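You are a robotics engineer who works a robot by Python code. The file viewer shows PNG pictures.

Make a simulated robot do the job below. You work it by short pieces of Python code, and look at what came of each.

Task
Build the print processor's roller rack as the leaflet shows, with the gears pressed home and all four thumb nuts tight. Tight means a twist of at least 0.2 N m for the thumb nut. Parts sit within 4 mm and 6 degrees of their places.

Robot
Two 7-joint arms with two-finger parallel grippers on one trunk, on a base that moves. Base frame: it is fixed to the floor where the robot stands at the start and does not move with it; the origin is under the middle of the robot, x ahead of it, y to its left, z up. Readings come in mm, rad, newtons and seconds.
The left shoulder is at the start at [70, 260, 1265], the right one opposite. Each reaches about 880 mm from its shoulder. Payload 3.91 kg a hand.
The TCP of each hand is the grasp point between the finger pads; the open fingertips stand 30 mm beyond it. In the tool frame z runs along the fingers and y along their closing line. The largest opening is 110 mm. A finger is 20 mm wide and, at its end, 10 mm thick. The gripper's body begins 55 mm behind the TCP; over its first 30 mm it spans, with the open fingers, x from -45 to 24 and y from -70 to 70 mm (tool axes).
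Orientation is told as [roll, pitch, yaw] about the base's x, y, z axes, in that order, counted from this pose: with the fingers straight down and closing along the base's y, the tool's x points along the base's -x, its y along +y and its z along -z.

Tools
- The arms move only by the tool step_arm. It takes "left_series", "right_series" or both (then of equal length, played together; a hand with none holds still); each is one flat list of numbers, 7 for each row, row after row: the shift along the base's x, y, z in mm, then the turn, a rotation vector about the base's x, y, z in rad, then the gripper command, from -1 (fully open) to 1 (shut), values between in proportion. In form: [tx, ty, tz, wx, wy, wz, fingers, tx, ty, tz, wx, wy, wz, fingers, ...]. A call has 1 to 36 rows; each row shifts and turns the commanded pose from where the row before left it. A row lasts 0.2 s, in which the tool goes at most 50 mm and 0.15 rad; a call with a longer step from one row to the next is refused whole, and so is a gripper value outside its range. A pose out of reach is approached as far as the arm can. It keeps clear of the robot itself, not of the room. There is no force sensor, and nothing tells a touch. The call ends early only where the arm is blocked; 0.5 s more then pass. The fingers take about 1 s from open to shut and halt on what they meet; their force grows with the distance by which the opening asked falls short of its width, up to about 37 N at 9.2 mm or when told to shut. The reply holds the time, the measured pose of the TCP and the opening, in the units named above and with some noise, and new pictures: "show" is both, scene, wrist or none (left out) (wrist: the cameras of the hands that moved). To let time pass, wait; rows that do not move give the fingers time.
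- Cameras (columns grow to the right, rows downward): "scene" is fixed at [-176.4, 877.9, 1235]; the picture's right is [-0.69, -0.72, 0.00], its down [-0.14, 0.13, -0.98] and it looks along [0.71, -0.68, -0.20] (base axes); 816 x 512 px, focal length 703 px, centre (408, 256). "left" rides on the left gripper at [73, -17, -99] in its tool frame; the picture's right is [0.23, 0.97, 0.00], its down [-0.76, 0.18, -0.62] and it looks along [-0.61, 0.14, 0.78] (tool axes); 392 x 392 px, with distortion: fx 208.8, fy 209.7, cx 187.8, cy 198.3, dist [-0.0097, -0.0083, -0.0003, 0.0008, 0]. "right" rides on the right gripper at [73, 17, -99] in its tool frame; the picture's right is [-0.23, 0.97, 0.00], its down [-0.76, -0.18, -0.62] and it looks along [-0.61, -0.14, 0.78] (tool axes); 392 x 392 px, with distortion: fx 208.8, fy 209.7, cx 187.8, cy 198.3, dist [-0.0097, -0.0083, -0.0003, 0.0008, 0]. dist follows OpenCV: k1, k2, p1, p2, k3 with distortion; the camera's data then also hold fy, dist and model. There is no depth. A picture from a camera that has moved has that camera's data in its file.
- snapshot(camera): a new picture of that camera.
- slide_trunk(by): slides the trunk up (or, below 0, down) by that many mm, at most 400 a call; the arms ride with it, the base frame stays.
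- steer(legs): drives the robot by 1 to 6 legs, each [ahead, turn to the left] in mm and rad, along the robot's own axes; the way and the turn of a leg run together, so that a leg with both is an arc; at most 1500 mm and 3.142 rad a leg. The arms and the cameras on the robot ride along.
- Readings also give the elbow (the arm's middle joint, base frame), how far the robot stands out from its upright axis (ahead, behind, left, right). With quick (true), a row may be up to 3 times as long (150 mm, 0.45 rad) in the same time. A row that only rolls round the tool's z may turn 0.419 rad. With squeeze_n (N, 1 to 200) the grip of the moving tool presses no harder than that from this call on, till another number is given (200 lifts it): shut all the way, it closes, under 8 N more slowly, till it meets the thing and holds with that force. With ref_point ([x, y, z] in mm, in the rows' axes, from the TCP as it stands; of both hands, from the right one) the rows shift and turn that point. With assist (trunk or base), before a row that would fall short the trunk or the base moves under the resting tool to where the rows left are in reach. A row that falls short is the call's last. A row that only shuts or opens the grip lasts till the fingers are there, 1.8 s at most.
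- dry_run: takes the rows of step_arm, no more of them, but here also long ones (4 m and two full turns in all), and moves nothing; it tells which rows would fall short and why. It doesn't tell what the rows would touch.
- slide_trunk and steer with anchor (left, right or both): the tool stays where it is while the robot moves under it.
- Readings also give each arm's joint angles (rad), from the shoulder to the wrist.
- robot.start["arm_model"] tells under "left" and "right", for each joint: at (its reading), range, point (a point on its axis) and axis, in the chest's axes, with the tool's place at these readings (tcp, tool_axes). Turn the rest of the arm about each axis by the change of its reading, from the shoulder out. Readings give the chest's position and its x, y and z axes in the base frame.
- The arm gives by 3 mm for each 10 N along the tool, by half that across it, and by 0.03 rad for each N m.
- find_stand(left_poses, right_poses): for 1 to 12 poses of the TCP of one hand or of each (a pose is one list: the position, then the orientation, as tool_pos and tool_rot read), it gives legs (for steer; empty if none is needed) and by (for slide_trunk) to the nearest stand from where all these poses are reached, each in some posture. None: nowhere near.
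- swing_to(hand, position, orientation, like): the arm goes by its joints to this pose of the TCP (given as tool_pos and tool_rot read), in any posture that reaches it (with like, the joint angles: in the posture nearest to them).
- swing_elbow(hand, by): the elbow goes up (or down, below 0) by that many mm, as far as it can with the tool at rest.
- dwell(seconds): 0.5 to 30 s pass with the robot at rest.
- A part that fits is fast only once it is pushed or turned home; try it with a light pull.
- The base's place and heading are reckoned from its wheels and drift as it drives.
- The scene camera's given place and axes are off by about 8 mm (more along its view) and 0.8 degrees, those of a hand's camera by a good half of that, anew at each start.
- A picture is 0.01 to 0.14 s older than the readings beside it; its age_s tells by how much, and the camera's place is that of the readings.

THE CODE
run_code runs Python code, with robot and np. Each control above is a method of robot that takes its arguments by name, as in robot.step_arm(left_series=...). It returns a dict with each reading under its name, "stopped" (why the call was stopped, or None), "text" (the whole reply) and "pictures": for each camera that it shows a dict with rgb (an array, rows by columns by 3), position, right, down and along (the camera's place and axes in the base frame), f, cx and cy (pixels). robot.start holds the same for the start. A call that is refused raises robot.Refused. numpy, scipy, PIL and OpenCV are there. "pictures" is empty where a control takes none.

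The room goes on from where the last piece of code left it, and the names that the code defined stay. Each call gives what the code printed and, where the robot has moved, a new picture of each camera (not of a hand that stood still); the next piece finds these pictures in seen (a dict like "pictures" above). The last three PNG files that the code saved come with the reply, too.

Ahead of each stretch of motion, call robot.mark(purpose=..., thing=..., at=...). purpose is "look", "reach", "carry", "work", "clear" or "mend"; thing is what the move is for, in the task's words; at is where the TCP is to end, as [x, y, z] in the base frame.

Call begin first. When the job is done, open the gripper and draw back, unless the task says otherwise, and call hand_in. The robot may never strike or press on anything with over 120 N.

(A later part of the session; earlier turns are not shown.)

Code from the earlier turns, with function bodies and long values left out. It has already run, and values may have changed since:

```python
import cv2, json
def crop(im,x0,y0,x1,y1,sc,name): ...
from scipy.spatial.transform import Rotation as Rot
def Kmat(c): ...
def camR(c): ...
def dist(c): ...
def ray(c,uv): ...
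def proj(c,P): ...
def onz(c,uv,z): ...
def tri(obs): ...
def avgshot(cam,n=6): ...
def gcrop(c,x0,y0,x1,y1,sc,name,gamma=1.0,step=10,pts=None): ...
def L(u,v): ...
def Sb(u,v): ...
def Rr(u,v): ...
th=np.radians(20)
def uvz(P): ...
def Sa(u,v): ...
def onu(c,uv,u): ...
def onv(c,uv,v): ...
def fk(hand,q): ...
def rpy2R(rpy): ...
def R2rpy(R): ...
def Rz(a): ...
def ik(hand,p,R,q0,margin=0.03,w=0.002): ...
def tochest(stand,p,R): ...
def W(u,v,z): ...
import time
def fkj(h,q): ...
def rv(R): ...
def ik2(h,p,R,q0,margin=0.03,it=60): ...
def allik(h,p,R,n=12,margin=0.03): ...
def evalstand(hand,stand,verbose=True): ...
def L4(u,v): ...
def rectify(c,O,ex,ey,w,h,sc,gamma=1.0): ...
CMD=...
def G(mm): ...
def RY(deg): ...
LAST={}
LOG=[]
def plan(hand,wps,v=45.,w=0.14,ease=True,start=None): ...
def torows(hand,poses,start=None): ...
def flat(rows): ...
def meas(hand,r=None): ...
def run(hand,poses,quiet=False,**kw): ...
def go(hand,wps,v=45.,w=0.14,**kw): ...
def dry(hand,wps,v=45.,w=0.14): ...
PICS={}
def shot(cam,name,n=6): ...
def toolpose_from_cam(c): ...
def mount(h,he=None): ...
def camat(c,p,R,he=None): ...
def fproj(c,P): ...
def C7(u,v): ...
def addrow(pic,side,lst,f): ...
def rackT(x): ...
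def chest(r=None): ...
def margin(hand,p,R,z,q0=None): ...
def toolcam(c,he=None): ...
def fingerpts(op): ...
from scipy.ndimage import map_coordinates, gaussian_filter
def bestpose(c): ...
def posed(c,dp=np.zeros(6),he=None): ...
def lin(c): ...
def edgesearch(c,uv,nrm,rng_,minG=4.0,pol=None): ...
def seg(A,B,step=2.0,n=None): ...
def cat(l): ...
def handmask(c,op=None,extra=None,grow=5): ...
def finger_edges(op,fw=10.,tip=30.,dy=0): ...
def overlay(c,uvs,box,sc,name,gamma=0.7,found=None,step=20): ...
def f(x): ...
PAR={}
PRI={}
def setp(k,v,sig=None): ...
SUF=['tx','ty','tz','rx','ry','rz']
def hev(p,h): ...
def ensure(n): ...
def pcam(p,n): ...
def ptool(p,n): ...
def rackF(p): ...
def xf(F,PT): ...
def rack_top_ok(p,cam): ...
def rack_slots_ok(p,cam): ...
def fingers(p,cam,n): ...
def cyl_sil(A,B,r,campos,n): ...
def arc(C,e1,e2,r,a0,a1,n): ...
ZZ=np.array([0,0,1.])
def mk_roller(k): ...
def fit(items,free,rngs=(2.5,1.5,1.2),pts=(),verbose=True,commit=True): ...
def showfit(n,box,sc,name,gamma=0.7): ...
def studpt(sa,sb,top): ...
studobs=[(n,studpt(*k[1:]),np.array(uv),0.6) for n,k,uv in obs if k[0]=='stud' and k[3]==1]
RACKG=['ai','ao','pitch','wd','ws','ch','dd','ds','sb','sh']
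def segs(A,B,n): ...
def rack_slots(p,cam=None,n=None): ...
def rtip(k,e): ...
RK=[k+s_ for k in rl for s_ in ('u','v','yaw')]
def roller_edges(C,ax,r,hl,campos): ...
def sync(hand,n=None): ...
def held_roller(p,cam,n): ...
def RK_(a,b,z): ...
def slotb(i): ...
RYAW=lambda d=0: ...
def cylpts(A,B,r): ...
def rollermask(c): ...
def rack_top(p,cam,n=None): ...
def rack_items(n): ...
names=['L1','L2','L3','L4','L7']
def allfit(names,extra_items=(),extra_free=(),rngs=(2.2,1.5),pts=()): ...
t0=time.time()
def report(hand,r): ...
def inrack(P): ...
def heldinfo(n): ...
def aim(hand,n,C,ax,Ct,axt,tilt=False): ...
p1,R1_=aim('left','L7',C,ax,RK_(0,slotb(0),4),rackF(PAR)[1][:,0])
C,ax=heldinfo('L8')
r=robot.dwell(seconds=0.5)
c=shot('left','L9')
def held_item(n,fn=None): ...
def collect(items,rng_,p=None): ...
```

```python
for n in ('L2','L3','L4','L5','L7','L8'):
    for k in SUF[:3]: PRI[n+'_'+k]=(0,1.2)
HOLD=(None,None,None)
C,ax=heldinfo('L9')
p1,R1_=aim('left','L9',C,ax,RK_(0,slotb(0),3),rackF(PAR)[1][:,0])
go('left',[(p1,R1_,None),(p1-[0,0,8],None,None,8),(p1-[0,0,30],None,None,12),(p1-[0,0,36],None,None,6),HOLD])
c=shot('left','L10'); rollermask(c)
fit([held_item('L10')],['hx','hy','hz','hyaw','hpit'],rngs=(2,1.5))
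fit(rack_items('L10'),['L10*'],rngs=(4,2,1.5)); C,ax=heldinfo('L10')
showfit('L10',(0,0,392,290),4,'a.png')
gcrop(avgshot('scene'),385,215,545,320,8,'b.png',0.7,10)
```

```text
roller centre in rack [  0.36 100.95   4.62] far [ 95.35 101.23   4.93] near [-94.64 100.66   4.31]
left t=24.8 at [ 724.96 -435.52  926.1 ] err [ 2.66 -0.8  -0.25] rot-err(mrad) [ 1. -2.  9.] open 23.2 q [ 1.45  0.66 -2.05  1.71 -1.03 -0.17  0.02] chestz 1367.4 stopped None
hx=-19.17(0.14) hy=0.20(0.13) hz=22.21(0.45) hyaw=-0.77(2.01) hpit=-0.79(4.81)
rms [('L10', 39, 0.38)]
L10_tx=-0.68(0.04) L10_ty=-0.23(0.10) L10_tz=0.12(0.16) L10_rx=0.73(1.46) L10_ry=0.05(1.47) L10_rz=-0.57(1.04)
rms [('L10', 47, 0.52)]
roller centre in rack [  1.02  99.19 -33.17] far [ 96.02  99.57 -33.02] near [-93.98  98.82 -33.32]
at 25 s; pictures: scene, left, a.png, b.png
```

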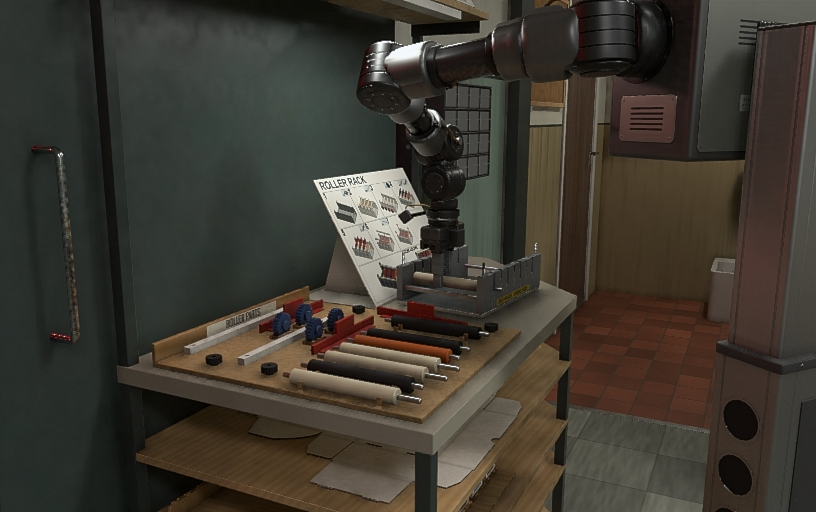

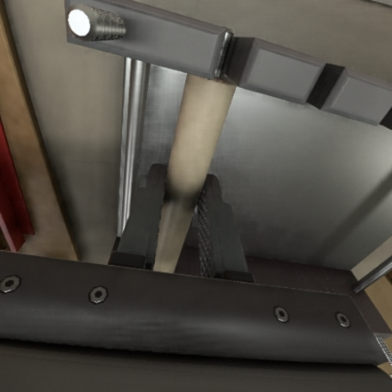

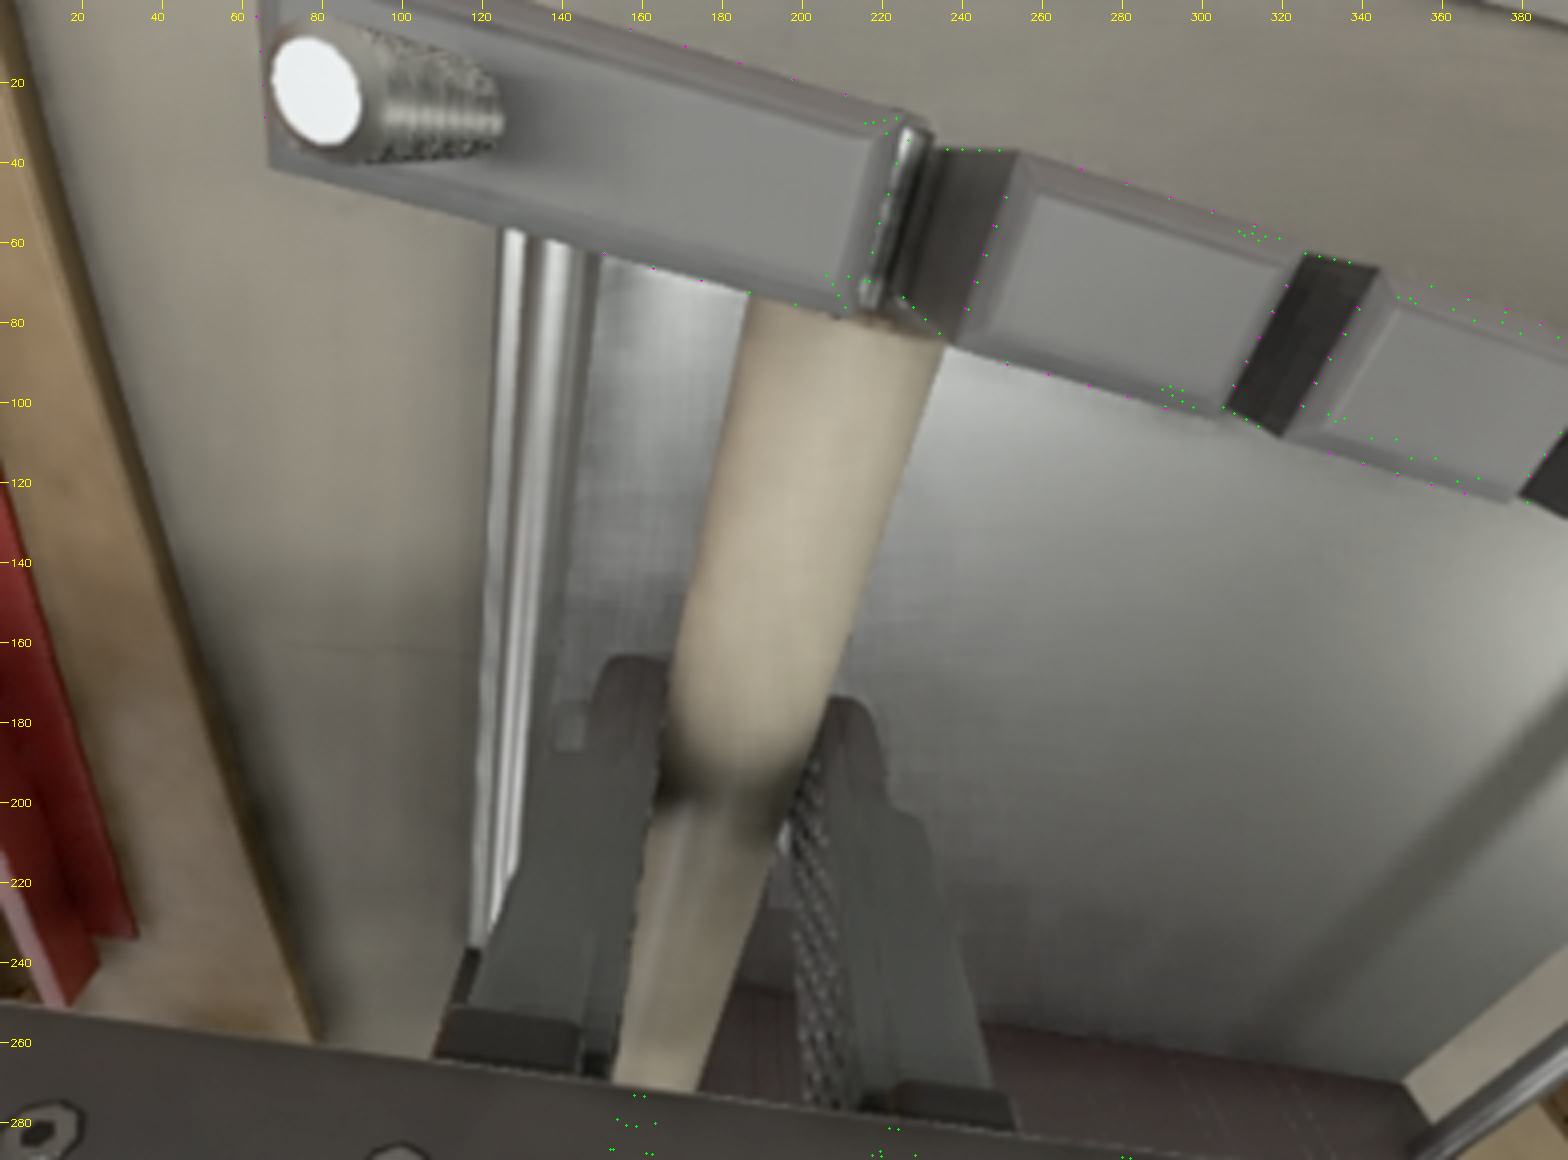

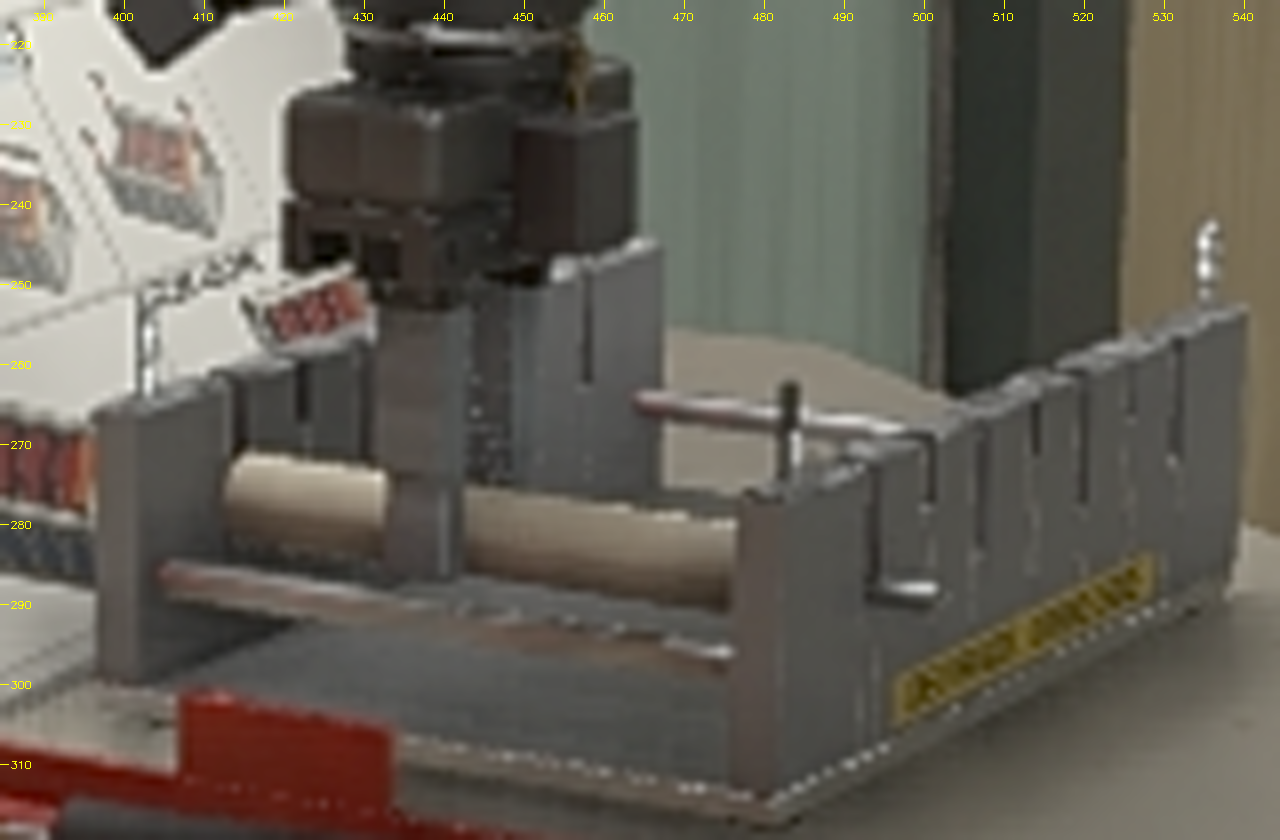

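```python
BIAS={'board':np.zeros(3),'rack':W(1.5,-1.5,-0.8)}
def rollerpose(k,off=20.):
    y=th+np.radians(PAR[k+'yaw']); return W(PAR[k+'u'],PAR[k+'v'],PAR['rollz']+22.5)+off*np.array([np.cos(y),np.sin(y),0]),RY(-180+PAR[k+'yaw'])
def release_and_reach(k,name,thing,nb,zc=962):
    p=CMD['left']['p'].copy()
    robot.mark(purpose='clear',thing='placed roller',at=list(np.r_[p[:2],zc]))
    go('left',[(None,None,G(37)),(np.r_[p[:2],zc],None,None,25)],quiet=True)
    t,R=rollerpose(k)
    robot.mark(purpose='reach',thing=thing,at=list(t))
    t=t-BIAS['board']
    go('left',[(np.r_[t[:2]+(p-t)[:2]/np.linalg.norm((p-t)[:2])*25,max(zc-10,950)],R,None),(t+[0,0,30],None,None),HOLD,HOLD])
    c=shot('left',name)
    fit([(name,mk_roller(j)) for j in [k]+nb],[name+'*']+[j+s_ for j in [k]+nb for s_ in('u','v','yaw')],rngs=(4,2,1.5))
    print('vis-cmd',uvz(ptool(PAR,name)[0]-CMD['left']['p']))
    showfit(name,(0,0,392,290),3,'a.png')
for k,i in (('r6',5),('r7',6),('r8',7)):
    setp(k+'u',644.8-0.3*i);setp(k+'v',-227.5+45.7*i);setp(k+'yaw',0.35)
for k in ('r5','r6','r7','r8'):
    PRI[k+'u']=(PAR[k+'u'],3);PRI[k+'v']=(PAR[k+'v'],3);PRI[k+'yaw']=(0.35,0.3)
release_and_reach('r5','L11','second cream roller',['r4','r6','r7'])
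```

```text
left t=29.8 at [662.63 -46.01 919.4 ] err [ 0.08 -1.11 -3.44] rot-err(mrad) [-3. -2. -1.] open 37.1 q [ 1.41  1.71 -2.22  2.02 -0.81 -0.3  -0.73] chestz 1359.3 stopped None
L11_tx=0.05(0.57) L11_ty=0.01(0.57) L11_tz=-0.26(0.19) L11_rx=-0.02(1.29) L11_ry=0.92(1.33) L11_rz=-0.01(1.35) r5u=643.21(0.57) r5v=-44.21(0.58) r5yaw=0.29(0.11) r4u=644.42(0.58) r4v=-89.94(0.59) r4yaw=0.34(0.14) r6u=642.74(0.58) r6v=1.23(0.58) r6yaw=0.41(0.13) r7u=643.27(0.59) r7v=46.88(0.59) r7yaw=0.35(0.11)
rms [('L11', 79, 0.31), ('L11', 57, 0.27), ('L11', 50, 0.22), ('L11', 84, 0.18)]
vis-cmd [ 0.17 -1.58 -3.21]
at 30 s; pictures: scene, left, a.png
```

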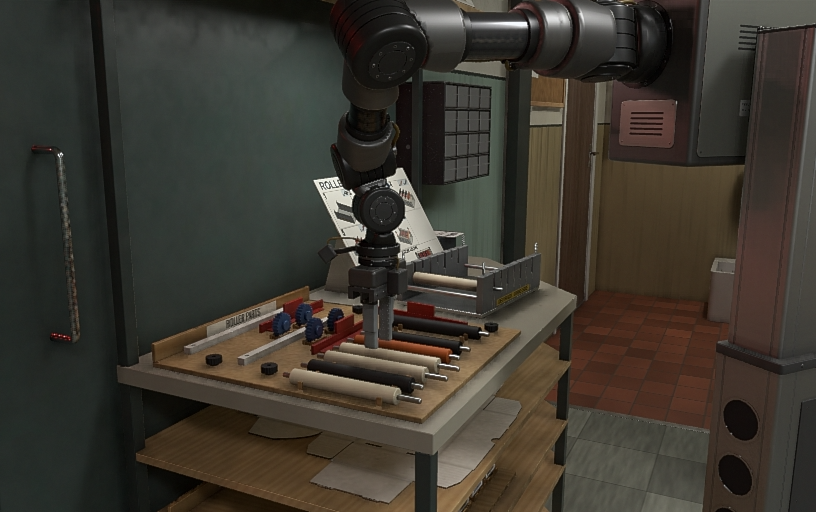

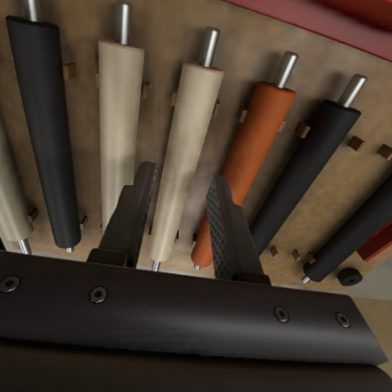

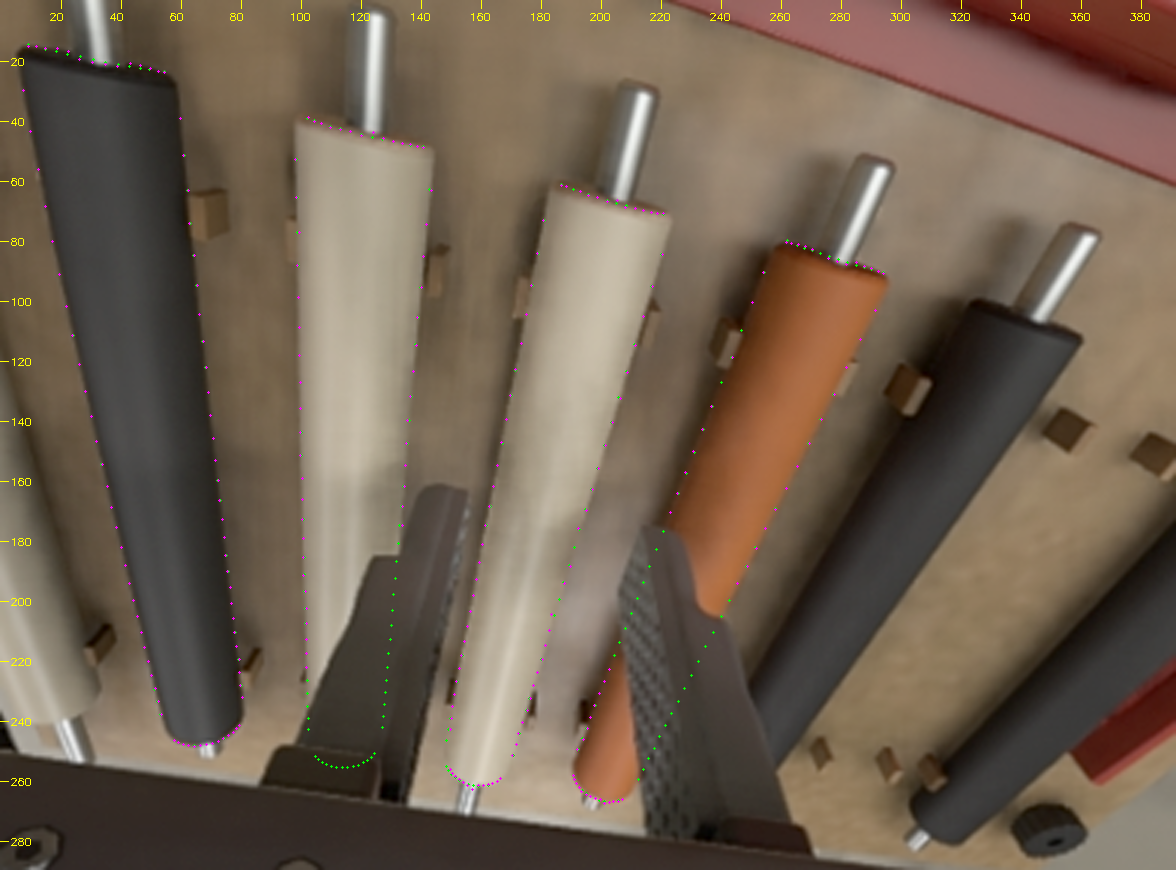

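```python
def carry_roller(k,n,slot,name,thing,zfin):
    t,R=rollerpose(k); tv,Rv=ptool(PAR,n); cm=PICS[n]['cmd']
    p1=cm['p']+(t-tv)
    go('left',[(p1+[0,0,14],R,None),(p1,None,None),(None,None,1.0)],v=20)
    b=slotb(slot)
    robot.mark(purpose='carry',thing=thing,at=list(RK_(20,b,zfin+22.5)))
    B=BIAS['rack']; top=RK_(20,150,68)-B
    mid=p1+[0,0,35]
    wps=[(mid,None,None,20)]
    if k in('r1','r2','r3'): wps.append((p1+(top-p1)*[0.3,0.3,0.8],RY(-182),None))
    wps+=[(top,RYAW(),None),(RK_(20,max(b,110),67)-B,None,None)]
    if b<60: wps.append((RK_(20,b+15,45)-B,None,None))
    wps+=[(RK_(20,b,37)-B,None,None,18),HOLD,HOLD]
    go('left',wps)
    look_roller(name)
def look_roller(name):
    c=shot('left',name)
    for kk,v,sg in [('hx',-20,3),('hy',0.2,0.3),('hz',22.3,1.0),('hyaw',0,2),('hpit',0,3)]: setp(kk,v,sg)
    fit([held_item(name)],['hx','hy','hz','hyaw','hpit'],rngs=(4,2,1.5)); rollermask(c)
    fit(rack_items(name),[name+'*'],rngs=(4,2,1.5)); print('vis-cmd',uvz(ptool(PAR,name)[0]-CMD['left']['p']))
    heldinfo(name); showfit(name,(0,0,392,290),3,'a.png')
carry_roller('r5','L11',1,'L12','second cream roller',-33)
```

```text
left t=31.7 at [665.13 -43.51 894.1 ] err [ 2.08 -0.99 -1.95] rot-err(mrad) [-1. -0.  6.] open 23.1 q [ 1.29  1.64 -2.23  1.95 -0.66 -0.29 -0.74] chestz 1361.4 stopped None
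left t=36.0 at [ 715.46 -500.8   974.  ] err [ 0.32 -0.2  -0.49] rot-err(mrad) [1. 1. 3.] open 23.0 q [ 1.52  0.54 -1.91  1.69 -1.22 -0.08  0.12] chestz 1352.6 stopped None
hx=-20.87(0.15) hy=-0.10(0.13) hz=23.72(0.65) hyaw=1.87(1.50) hpit=-0.63(2.93)
rms [('L12', 40, 0.41)]
L12_tx=0.56(0.06) L12_ty=0.14(0.09) L12_tz=0.09(0.11) L12_rx=-1.25(1.06) L12_ry=1.01(0.97) L12_rz=0.22(0.59)
rms [('L12', 124, 0.35), ('L12', 22, 0.27)]
vis-cmd [ 0.79 -0.94 -0.21]
roller centre in rack [-1.7  33.41 13.92] far [93.3  33.5  13.73] near [-96.7   33.33  14.11]
at 36 s; pictures: scene, left, a.png
```

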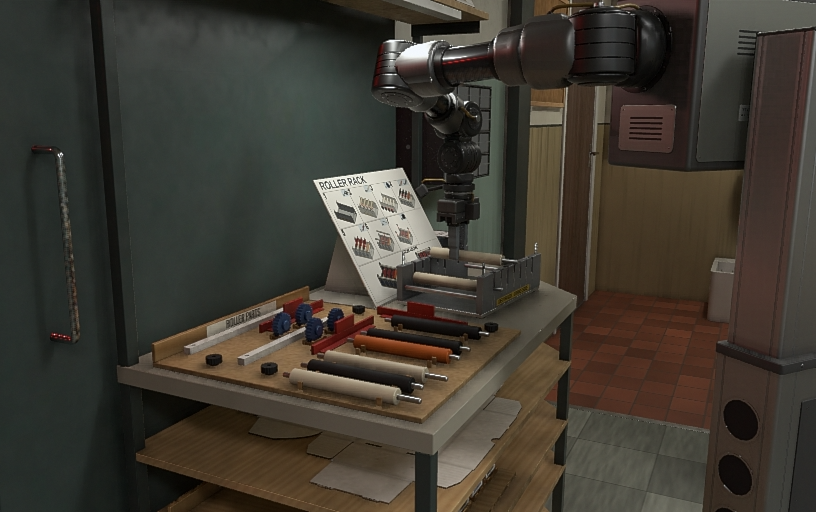

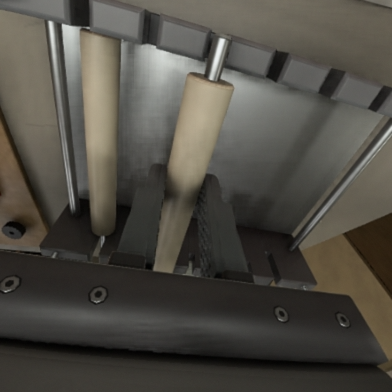

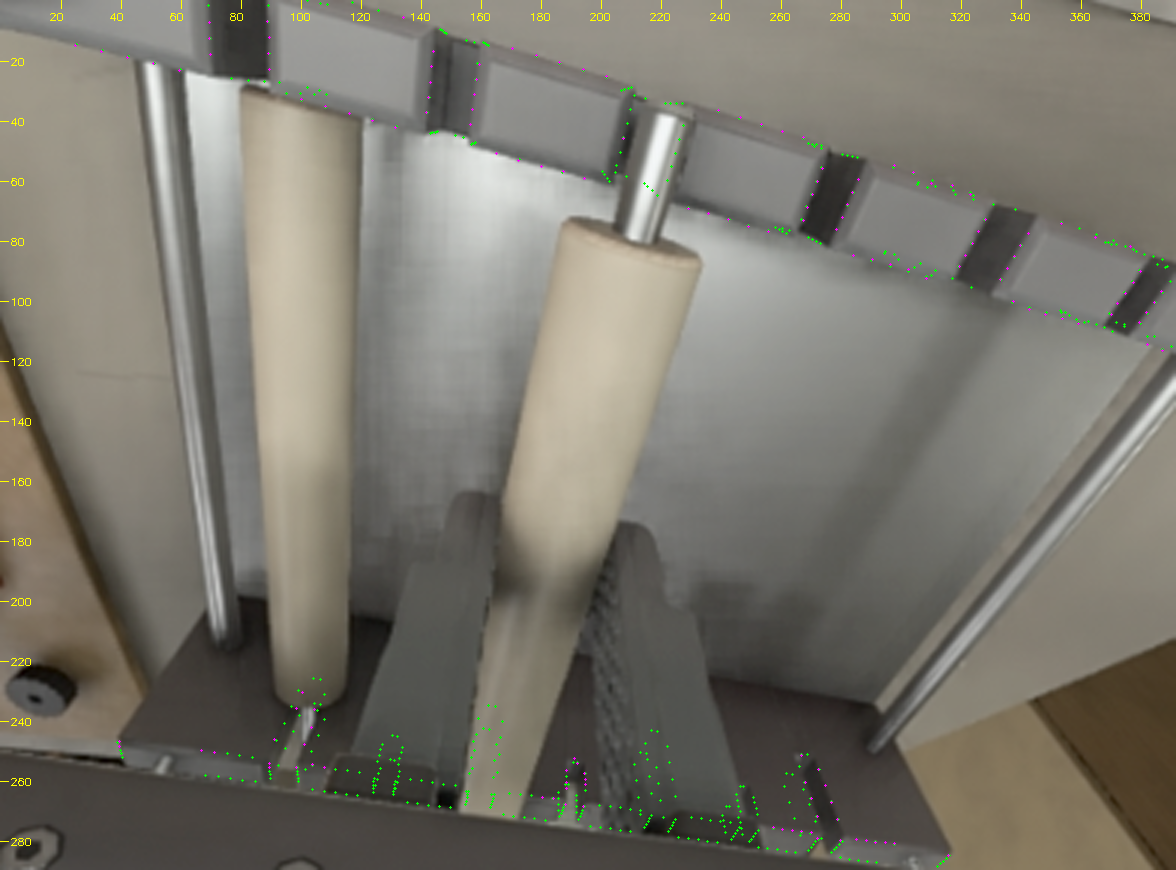

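```python
def sample(c,P):
    uv=fproj(c,P.reshape(-1,3)).astype(np.float32)
    return cv2.remap(lin(c),uv[:,0].reshape(P.shape[:2]),uv[:,1].reshape(P.shape[:2]),cv2.INTER_CUBIC)
def shaft_ends(n,hz):
    tc=toolcam(PICS[n]); xs=np.arange(55,92,0.1); ys=np.arange(-3,1.6,0.25)
    P=np.stack(np.broadcast_arrays(xs[:,None],ys[None],hz-3.8),-1)
    im=sample(tc,P); pr=im.min(2).max(1); i=np.argmin(np.abs(xs-73)); top=np.median(pr[i-30:i+30])
    g=np.gradient(gaussian_filter(pr,2)); k1=i+np.argmin(g[i:]); k0=np.argmax(g[:i])
    return xs[k0],xs[k1],top
for n,hz in (('L6',22.5),('L7',22.5),('L8',22.5),('L9',22.5),('L12',23.7)): print(n,shaft_ends(n,hz))
```

```text
L6 (np.float64(65.70000000000016), np.float64(81.90000000000038), np.float32(211.47928))
L7 (np.float64(65.70000000000016), np.float64(81.90000000000038), np.float32(224.55698))
L8 (np.float64(65.70000000000016), np.float64(81.90000000000038), np.float32(229.00137))
L9 (np.float64(65.70000000000016), np.float64(81.90000000000038), np.float32(229.65631))
L12 (np.float64(63.700000000000124), np.float64(79.60000000000035), np.float32(240.06863))
at 36 s; pictures: none, as the robot has not moved
```

```python
def look_roller(name):
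    c=shot('left',name)
    for kk,v,sg in [('hx',-20,3),('hy',0.1,0.3),('hz',22.5,1.0),('hyaw',0,2),('hpit',0,3)]: setp(kk,v,sg)
    e=shaft_ends(name,22.5); PAR['hx']=(e[0]-85.75+e[1]-101.9)/2; print('ends',e)
    fit([held_item(name)],['hy','hz','hyaw','hpit'],rngs=(3,2,1.5)); rollermask(c)
    fit(rack_items(name),[name+'*'],rngs=(4,2,1.5)); print('vis-cmd',uvz(ptool(PAR,name)[0]-CMD['left']['p']))
    heldinfo(name); showfit(name,(0,0,392,290),3,'a.png')
def lower_roller(name,slot,zfin,a=0.0):
    C,ax=heldinfo(name)
    p1,R1_=aim('left',name,C,ax,RK_(a,slotb(slot),0),rackF(PAR)[1][:,0])
    wps=[(p1+[0,0,10],R1_,None,6),(p1+[0,0,max(-3,zfin)],None,None,7)]
    if zfin<-15: wps+=[(p1+[0,0,zfin+6],None,None,12),(p1+[0,0,zfin],None,None,6)]
    elif zfin<-3: wps+=[(p1+[0,0,zfin],None,None,6)]
    r=go('left',wps+[HOLD]); 
    t,R=meas('left',r); print('roller by readings',inrack(t+R@np.array([PAR['hx'],PAR['hy'],PAR['hz']])))
    z=inrack(t+R@np.array([PAR['hx'],PAR['hy'],PAR['hz']]))[2]
    if abs(z-zfin)>3: raise RuntimeError('height off')
PAR['hx']=-22.1
lower_roller('L12',1,-33,a=-0.3)
BIAS['board']=W(0.5,-1.2,-2.5)
release_and_reach('r6','L13','third cream roller',['r4','r7','r8'])
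```

```text
roller centre in rack [-2.93 33.41 13.93] far [92.07 33.5  13.74] near [-97.93  33.33  14.11]
left t=37.5 at [ 719.62 -502.53  927.4 ] err [ 1.92 -1.11 -0.17] rot-err(mrad) [-1.  0.  6.] open 23.0 q [ 1.43  0.52 -1.93  1.59 -1.15 -0.13  0.05] chestz 1352.7 stopped None
roller by readings [  0.91  32.75 -33.02]
left t=41.9 at [658.1    7.04 923.3 ] err [-4.15  4.47 -2.04] rot-err(mrad) [-4.  1.  2.] open 37.1 q [ 1.26  1.83 -2.08  1.96 -0.78 -0.2  -0.88] chestz 1350.6 stopped None
L13_tx=0.26(0.57) L13_ty=-0.00(0.57) L13_tz=0.09(0.20) L13_rx=0.29(1.38) L13_ry=0.82(1.33) L13_rz=0.07(1.36) r6u=641.56(0.58) r6v=2.00(0.58) r6yaw=0.26(0.11) r4u=642.90(0.60) r4v=-89.53(0.63) r4yaw=0.34(0.17) r7u=642.01(0.58) r7v=47.76(0.58) r7yaw=0.31(0.14) r8u=640.93(0.59) r8v=93.58(0.59) r8yaw=0.41(0.12)
rms [('L13', 79, 0.25), ('L13', 60, 0.25), ('L13', 44, 0.23), ('L13', 79, 0.32)]
vis-cmd [-3.53  4.02 -1.97]
at 42 s; pictures: scene, left, a.png
```

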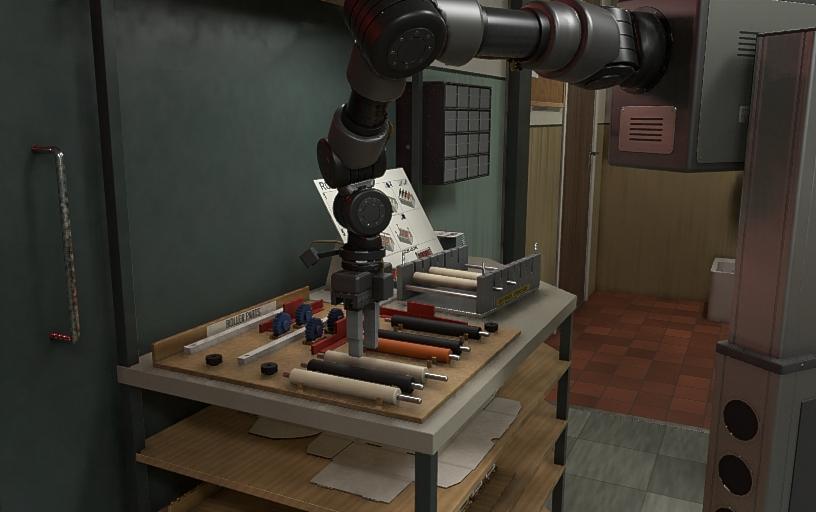

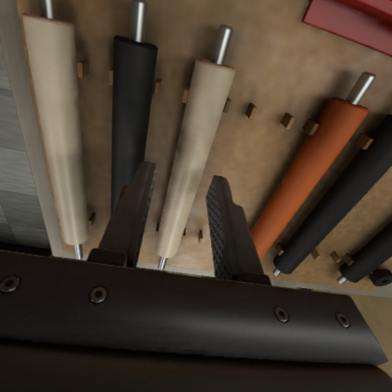

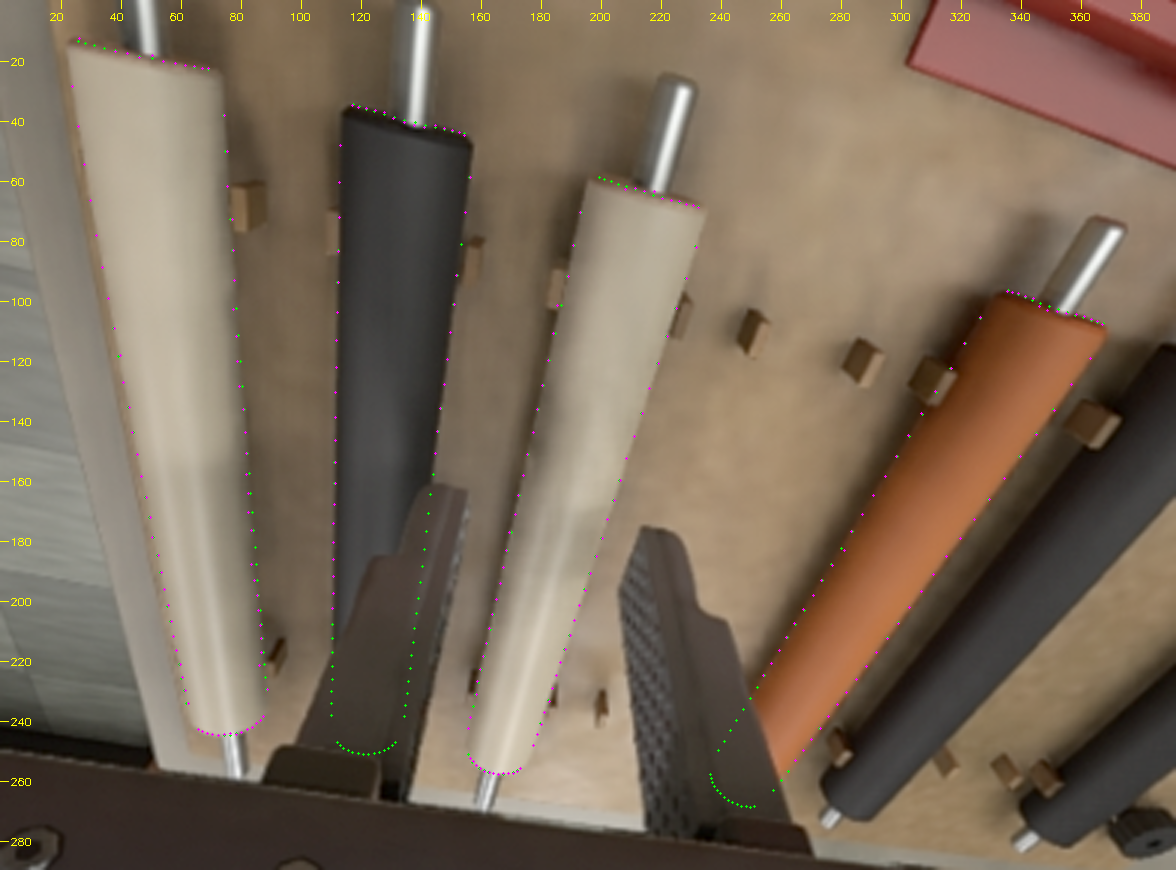

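```python
print(LAST['r']['text'])
r=robot.dwell(seconds=0.5); LAST['r']=r; report('left',r); print(r['chest position'],r['robot x, y, heading'])
c=shot('left','L14')
fit([('L14',mk_roller(j)) for j in ('r6','r4','r7','r8')],['L14*'],rngs=(4,2,1.5))
print('vis-cmd',uvz(ptool(PAR,'L14')[0]-CMD['left']['p']))
for hand,cmd,r in LOG:
    cp,cR=chest(r); t,R,_,_=fkj('left',np.array(r['left_joint angles'])); print(r['clock'],'fk-meas',uvz(cp+cR@t-meas('left',r)[0]),'meas-cmd',uvz(meas('left',r)[0]-cmd['p']),uvz(cp), r['robot x, y, heading'])
```

```text
clock: 41.9
left_tool_pos: [616.0, 231.7, 923.3]
left_tool_rot: [0.004, -0.001, -2.783]
left_opening: 37.1
left_joint angles: [1.265, 1.829, -2.084, 1.96, -0.777, -0.201, -0.88]
left_elbow: [468.0, 302.7, 1356.5]
right_tool_pos: [594.5, -526.2, 1228.1]
right_tool_rot: [-0.002, 0.0, -0.306]
right_opening: 110.2
right_joint angles: [1.979, 0.346, -1.48, 2.328, -1.461, 0.435, -2.686]
right_elbow: [554.7, -764.4, 1496.3]
left joints allow a turn about the tool's z of: [2.094, -4.014]
trunk travel left (down, up): [-869.0, 71.0]
robot x, y, heading: [278.9, -302.4, -0.307]
stands out: [485.0, 284.0, 695.0, 428.0]
chest position: [278.9, -300.3, 1350.6]
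chest axes: [[0.9534, -0.3017, 0.0002], [0.3017, 0.9534, 0.0003], [-0.0002, -0.0002, 1.0]]
left t=42.4 at [658.41   7.03 923.  ] err [-3.83  4.46 -2.34] rot-err(mrad) [-4.  1.  4.] open 37.1 q [ 1.26  1.83 -2.08  1.96 -0.78 -0.2  -0.88] chestz 1350.6 stopped None
[279.3, -300.0, 1350.6] [278.9, -302.4, -0.307]
L14_tx=0.01(0.07) L14_ty=0.05(0.09) L14_tz=0.26(0.08) L14_rx=0.28(1.00) L14_ry=0.71(0.95) L14_rz=-0.10(0.57)
rms [('L14', 80, 0.27), ('L14', 59, 0.22), ('L14', 45, 0.25), ('L14', 80, 0.29)]
vis-cmd [-3.46  4.09 -2.09]
9.3 fk-meas [ 2.01 -0.83  1.44] meas-cmd [-2.8  -1.12 -1.1 ] [ 160.35 -378.68 1265.5 ] [278.9, -302.4, -0.307]
11.8 fk-meas [-1.13  1.77  0.94] meas-cmd [-0.62 -2.14 -0.1 ] [ 159.04 -377.03 1267.2 ] [278.9, -302.4, -0.307]
14.1 fk-meas [-0.03  0.62 -0.5 ] meas-cmd [ -2.4  -10.25   2.4 ] [ 160.35 -377.51 1271.3 ] [278.9, -302.4, -0.307]
15.2 fk-meas [-0.96 -0.15 -0.09] meas-cmd [ 0.3  -5.16 -0.3 ] [ 159.82 -377.21 1267.9 ] [278.9, -302.4, -0.307]
17.6 fk-meas [ 0.26  0.63 -0.13] meas-cmd [ 0.76 -0.18  0.  ] [ 160.66 -376.67 1264.3 ] [278.9, -302.4, -0.307]
21.4 fk-meas [ 0.15 -0.11  1.45] meas-cmd [ 1.28 -1.97 -1.21] [ 161.42 -375.45 1367.3 ] [278.9, -302.4, -0.307]
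22.9 fk-meas [ 0.82 -0.5   0.85] meas-cmd [ 1.34 -1.87 -1.18] [ 161.08 -378.73 1367.3 ] [278.9, -302.4, -0.307]
24.8 fk-meas [-0.66 -1.46 -0.28] meas-cmd [ 2.66 -0.8  -0.25] [ 161.11 -378.96 1367.4 ] [278.9, -302.4, -0.307]
26.4 fk-meas [-0.   -0.56 -0.13] meas-cmd [1.89 0.01 0.2 ] [ 161.05 -378.51 1367.3 ] [278.9, -302.4, -0.307]
29.8 fk-meas [-0.6   1.78 -0.27] meas-cmd [ 0.08 -1.11 -3.44] [ 159.12 -375.36 1359.3 ] [278.9, -302.4, -0.307]
31.7 fk-meas [ 0.07 -0.82  1.15] meas-cmd [ 2.08 -0.99 -1.95] [ 160.06 -377.72 1361.4 ] [278.9, -302.4, -0.307]
36.0 fk-meas [ 0.15 -0.5   1.03] meas-cmd [ 0.32 -0.2  -0.49] [ 160.1  -377.63 1352.6 ] [278.9, -302.4, -0.307]
37.5 fk-meas [-1.42  0.62  1.35] meas-cmd [ 1.92 -1.11 -0.17] [ 159.78 -377.62 1352.7 ] [278.9, -302.4, -0.307]
38.8 fk-meas [0.9  2.1  0.23] meas-cmd [ 0.77 -0.48 -1.5 ] [ 160.19 -376.49 1352.  ] [278.9, -302.4, -0.307]
41.9 fk-meas [0.63 0.41 0.4 ] meas-cmd [-4.15  4.47 -2.04] [ 159.37 -377.58 1350.6 ] [278.9, -302.4, -0.307]
at 42 s; pictures: scene
```

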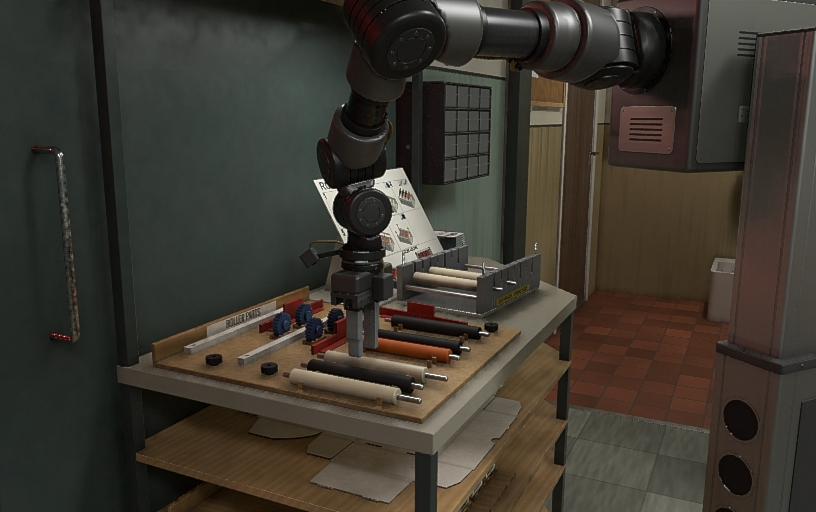

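```python
def carry_roller(k,n,slot,name,thing,zfin):
    t,R=rollerpose(k); tv,Rv=ptool(PAR,n); cm=PICS[n]['cmd']; vm=tv-PICS[n]['meas'][0]
    e=tv-cm['p']; e=(e+W(2,-1,-1.5))/2
    r=go('left',[(t-e+[0,0,12],R,None)],v=9)
    e=meas('left',r)[0]+vm-CMD['left']['p']; p1=t-e
    go('left',[(p1,None,None),(None,None,1.0)],v=7)
    print('grip offset',uvz(meas('left')[0]+vm-t))
    b=slotb(slot)
    robot.mark(purpose='carry',thing=thing,at=list(RK_(20,b,zfin+22.5)))
    B=BIAS['rack']; top=RK_(20,150,68)-B
    mid=p1+[0,0,35]
    wps=[(mid,None,None,20)]
    if k in('r1','r2','r3'): wps.append((p1+(top-p1)*[0.3,0.3,0.8],RY(-182),None))
    wps+=[(top,RYAW(),None),(RK_(20,max(b,110),67)-B,None,None)]
    if b<60: wps.append((RK_(20,b+8,56)-B,None,None,40))
    wps+=[(RK_(20,b,50)-B,None,None,18),(RK_(20,b,37)-B,None,None,7),HOLD]
    go('left',wps)
    look_roller(name)
BIAS['rack']=W(1.8,-1.2,-0.5)
carry_roller('r6','L14',2,'L15','third cream roller',-33)
```

```text
left t=43.3 at [662.98   4.09 904.6 ] err [ 0.69  3.55 -2.04] rot-err(mrad) [-4.  1.  5.] open 37.1 q [ 1.22  1.75 -2.14  1.91 -0.66 -0.2  -0.87] chestz 1355.1 stopped None
left t=44.9 at [661.26   1.42 893.4 ] err [ 0.77  2.51 -1.23] rot-err(mrad) [3. 0. 8.] open 23.1 q [ 1.2   1.72 -2.17  1.9  -0.62 -0.22 -0.85] chestz 1355.1 stopped None
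grip offset [ 0.08 -1.04  0.81]
left t=49.1 at [ 708.62 -566.1   974.7 ] err [0.63 0.22 0.51] rot-err(mrad) [2. 1. 1.] open 23.1 q [ 1.49  0.37 -1.9   1.48 -1.21 -0.04  0.1 ] chestz 1363.9 stopped None
ends (np.float64(66.20000000000016), np.float64(82.00000000000038), np.float32(239.18752))
hy=0.08(0.12) hz=23.82(0.51) hyaw=1.58(1.48) hpit=0.46(2.56)
rms [('L15', 43, 0.27)]
L15_tx=-0.03(0.06) L15_ty=0.82(0.09) L15_tz=0.50(0.11) L15_rx=0.37(1.30) L15_ry=0.85(0.91) L15_rz=-0.20(0.51)
rms [('L15', 129, 0.32), ('L15', 26, 0.44)]
vis-cmd [-0.03  0.99  1.17]
roller centre in rack [ -1.82 -30.99  14.89] far [ 93.18 -30.94  14.64] near [-96.82 -31.04  15.14]
at 49 s; pictures: scene, left, a.png
```

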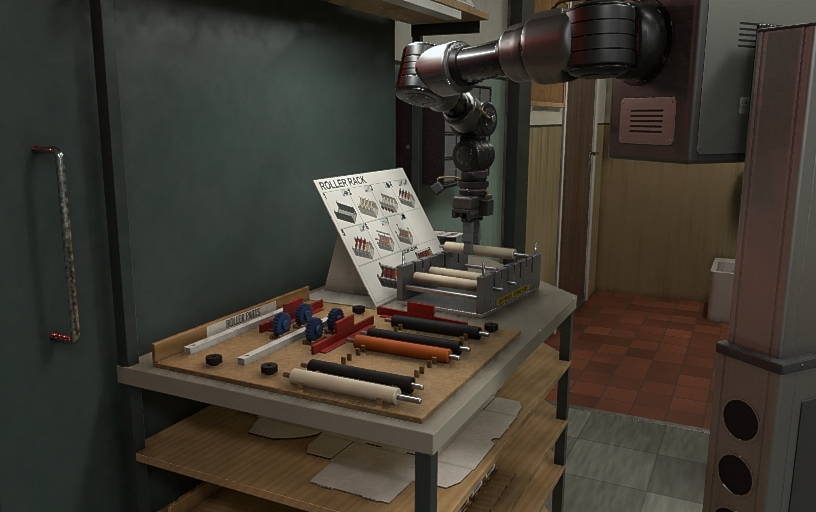

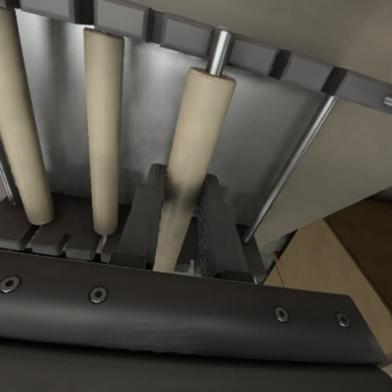

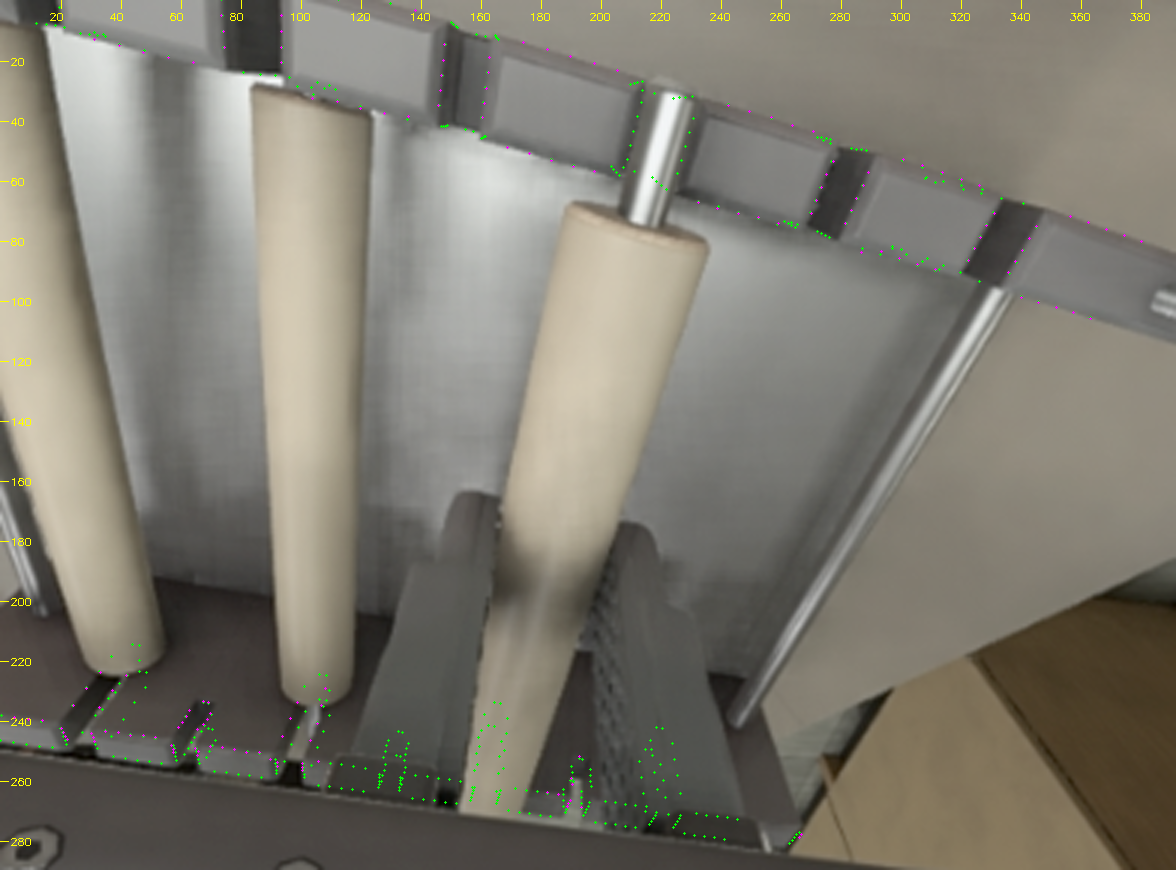

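```python
def release_and_reach(k,name,thing,nb,zc=962):
    p=CMD['left']['p'].copy()
    robot.mark(purpose='clear',thing='placed roller',at=list(np.r_[p[:2],zc]))
    go('left',[(None,None,G(37)),(np.r_[p[:2],zc],None,None,25)],quiet=True)
    t,R=rollerpose(k)
    robot.mark(purpose='reach',thing=thing,at=list(t))
    t=t-BIAS['board']; dr=(p-t)[:2]/np.linalg.norm((p-t)[:2])
    go('left',[(np.r_[t[:2]+dr*45,max(zc-8,952)],R,None),(np.r_[t[:2]+dr*10,942],None,None,22),(t+[0,0,30],None,None,11),HOLD])
    c=shot('left',name)
    fit([(name,mk_roller(j)) for j in [k]+nb],[name+'*']+[j+s_ for j in [k]+nb for s_ in('u','v','yaw')],rngs=(4,2,1.5))
    print('vis-cmd',uvz(ptool(PAR,name)[0]-CMD['left']['p']))
    showfit(name,(0,0,392,290),3,'a.png')
lower_roller('L15',2,-33.3,a=-0.3)
BIAS['board']=W(0,2,-2)
release_and_reach('r8','L16','fourth cream roller',['r7'])
```

```text
roller centre in rack [ -1.82 -30.99  14.89] far [ 93.18 -30.94  14.64] near [-96.82 -31.04  15.14]
left t=51.0 at [ 711.17 -567.56  927.3 ] err [1.87 0.82 1.29] rot-err(mrad) [2. 1. 3.] open 23.1 q [ 1.41  0.34 -1.93  1.36 -1.14 -0.07  0.03] chestz 1363.5 stopped None
roller by readings [  1.63 -32.87 -33.2 ]
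left t=56.8 at [661.94  92.16 922.6 ] err [ 1.01  0.44 -2.24] rot-err(mrad) [2. 3. 0.] open 37.4 q [ 1.35  1.91 -2.2   1.74 -0.74 -0.05 -1.13] chestz 1358.7 stopped None
L16_tx=0.12(0.58) L16_ty=-0.05(0.58) L16_tz=-0.08(0.23) L16_rx=-0.04(1.46) L16_ry=0.19(1.42) L16_rz=0.00(1.40) r8u=641.45(0.59) r8v=93.76(0.59) r8yaw=0.37(0.11) r7u=642.62(0.60) r7v=47.98(0.60) r7yaw=0.35(0.14)
rms [('L16', 80, 0.33), ('L16', 57, 0.24)]
vis-cmd [ 1.01 -0.59 -2.09]
at 57 s; pictures: scene, left, a.png
```

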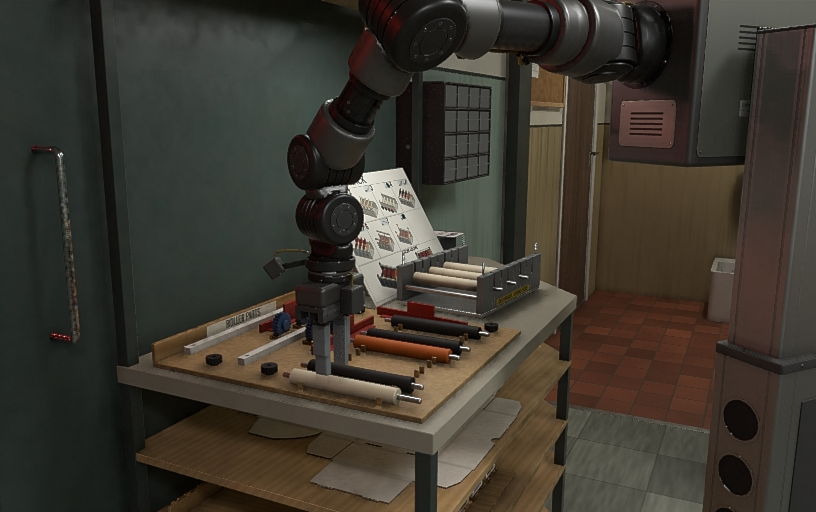

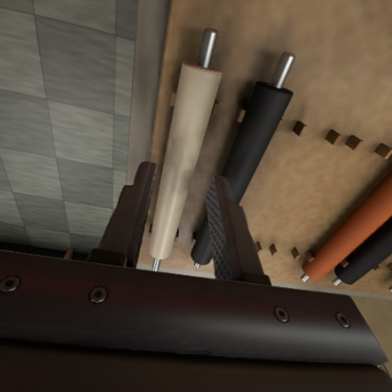

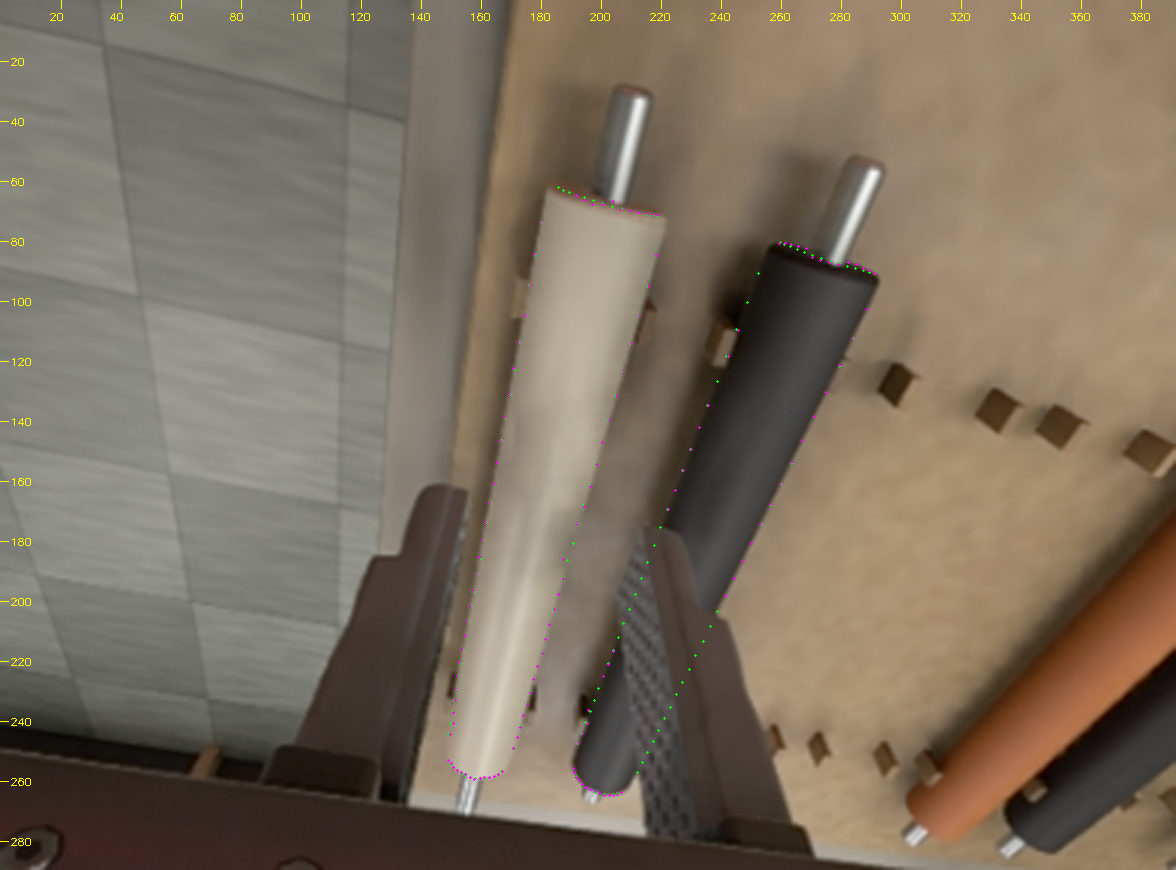

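```python
BIAS['rack']=W(1.0,0.5,0.8)
carry_roller('r8','L16',3,'L17','fourth cream roller',-33)
```

```text
left t=57.8 at [660.34  96.25 904.2 ] err [ 0.4   1.57 -2.43] rot-err(mrad) [2. 5. 1.] open 37.4 q [ 1.36  1.87 -2.29  1.69 -0.65 -0.04 -1.13] chestz 1358.7 stopped None
left t=59.3 at [661.49  94.13 893.4 ] err [ 0.43  0.78 -1.72] rot-err(mrad) [4. 5. 1.] open 23.2 q [ 1.37  1.84 -2.35  1.68 -0.61 -0.04 -1.11] chestz 1358.7 stopped None
grip offset [ 0.04 -0.79  0.71]
left t=64.6 at [ 701.85 -634.41  970.6 ] err [-0.09 -0.96 -2.29] rot-err(mrad) [-2. -4.  3.] open 23.2 q [ 1.48  0.18 -1.89  1.2  -1.22  0.02  0.03] chestz 1362.2 stopped None
ends (np.float64(66.40000000000016), np.float64(82.30000000000038), np.float32(239.01367))
hy=0.05(0.12) hz=23.68(0.49) hyaw=1.88(1.40) hpit=0.98(2.57)
rms [('L17', 43, 0.24)]
L17_tx=-0.91(0.08) L17_ty=0.43(0.10) L17_tz=0.10(0.24) L17_rx=0.27(1.43) L17_ry=0.61(1.34) L17_rz=0.68(0.80)
rms [('L17', 56, 0.27), ('L17', 25, 0.59)]
vis-cmd [-0.8  -0.41 -2.1 ]
roller centre in rack [ -1.12 -99.88  10.37] far [ 93.88 -99.8   10.51] near [-96.12 -99.96  10.24]
at 65 s; pictures: scene, left, a.png
```

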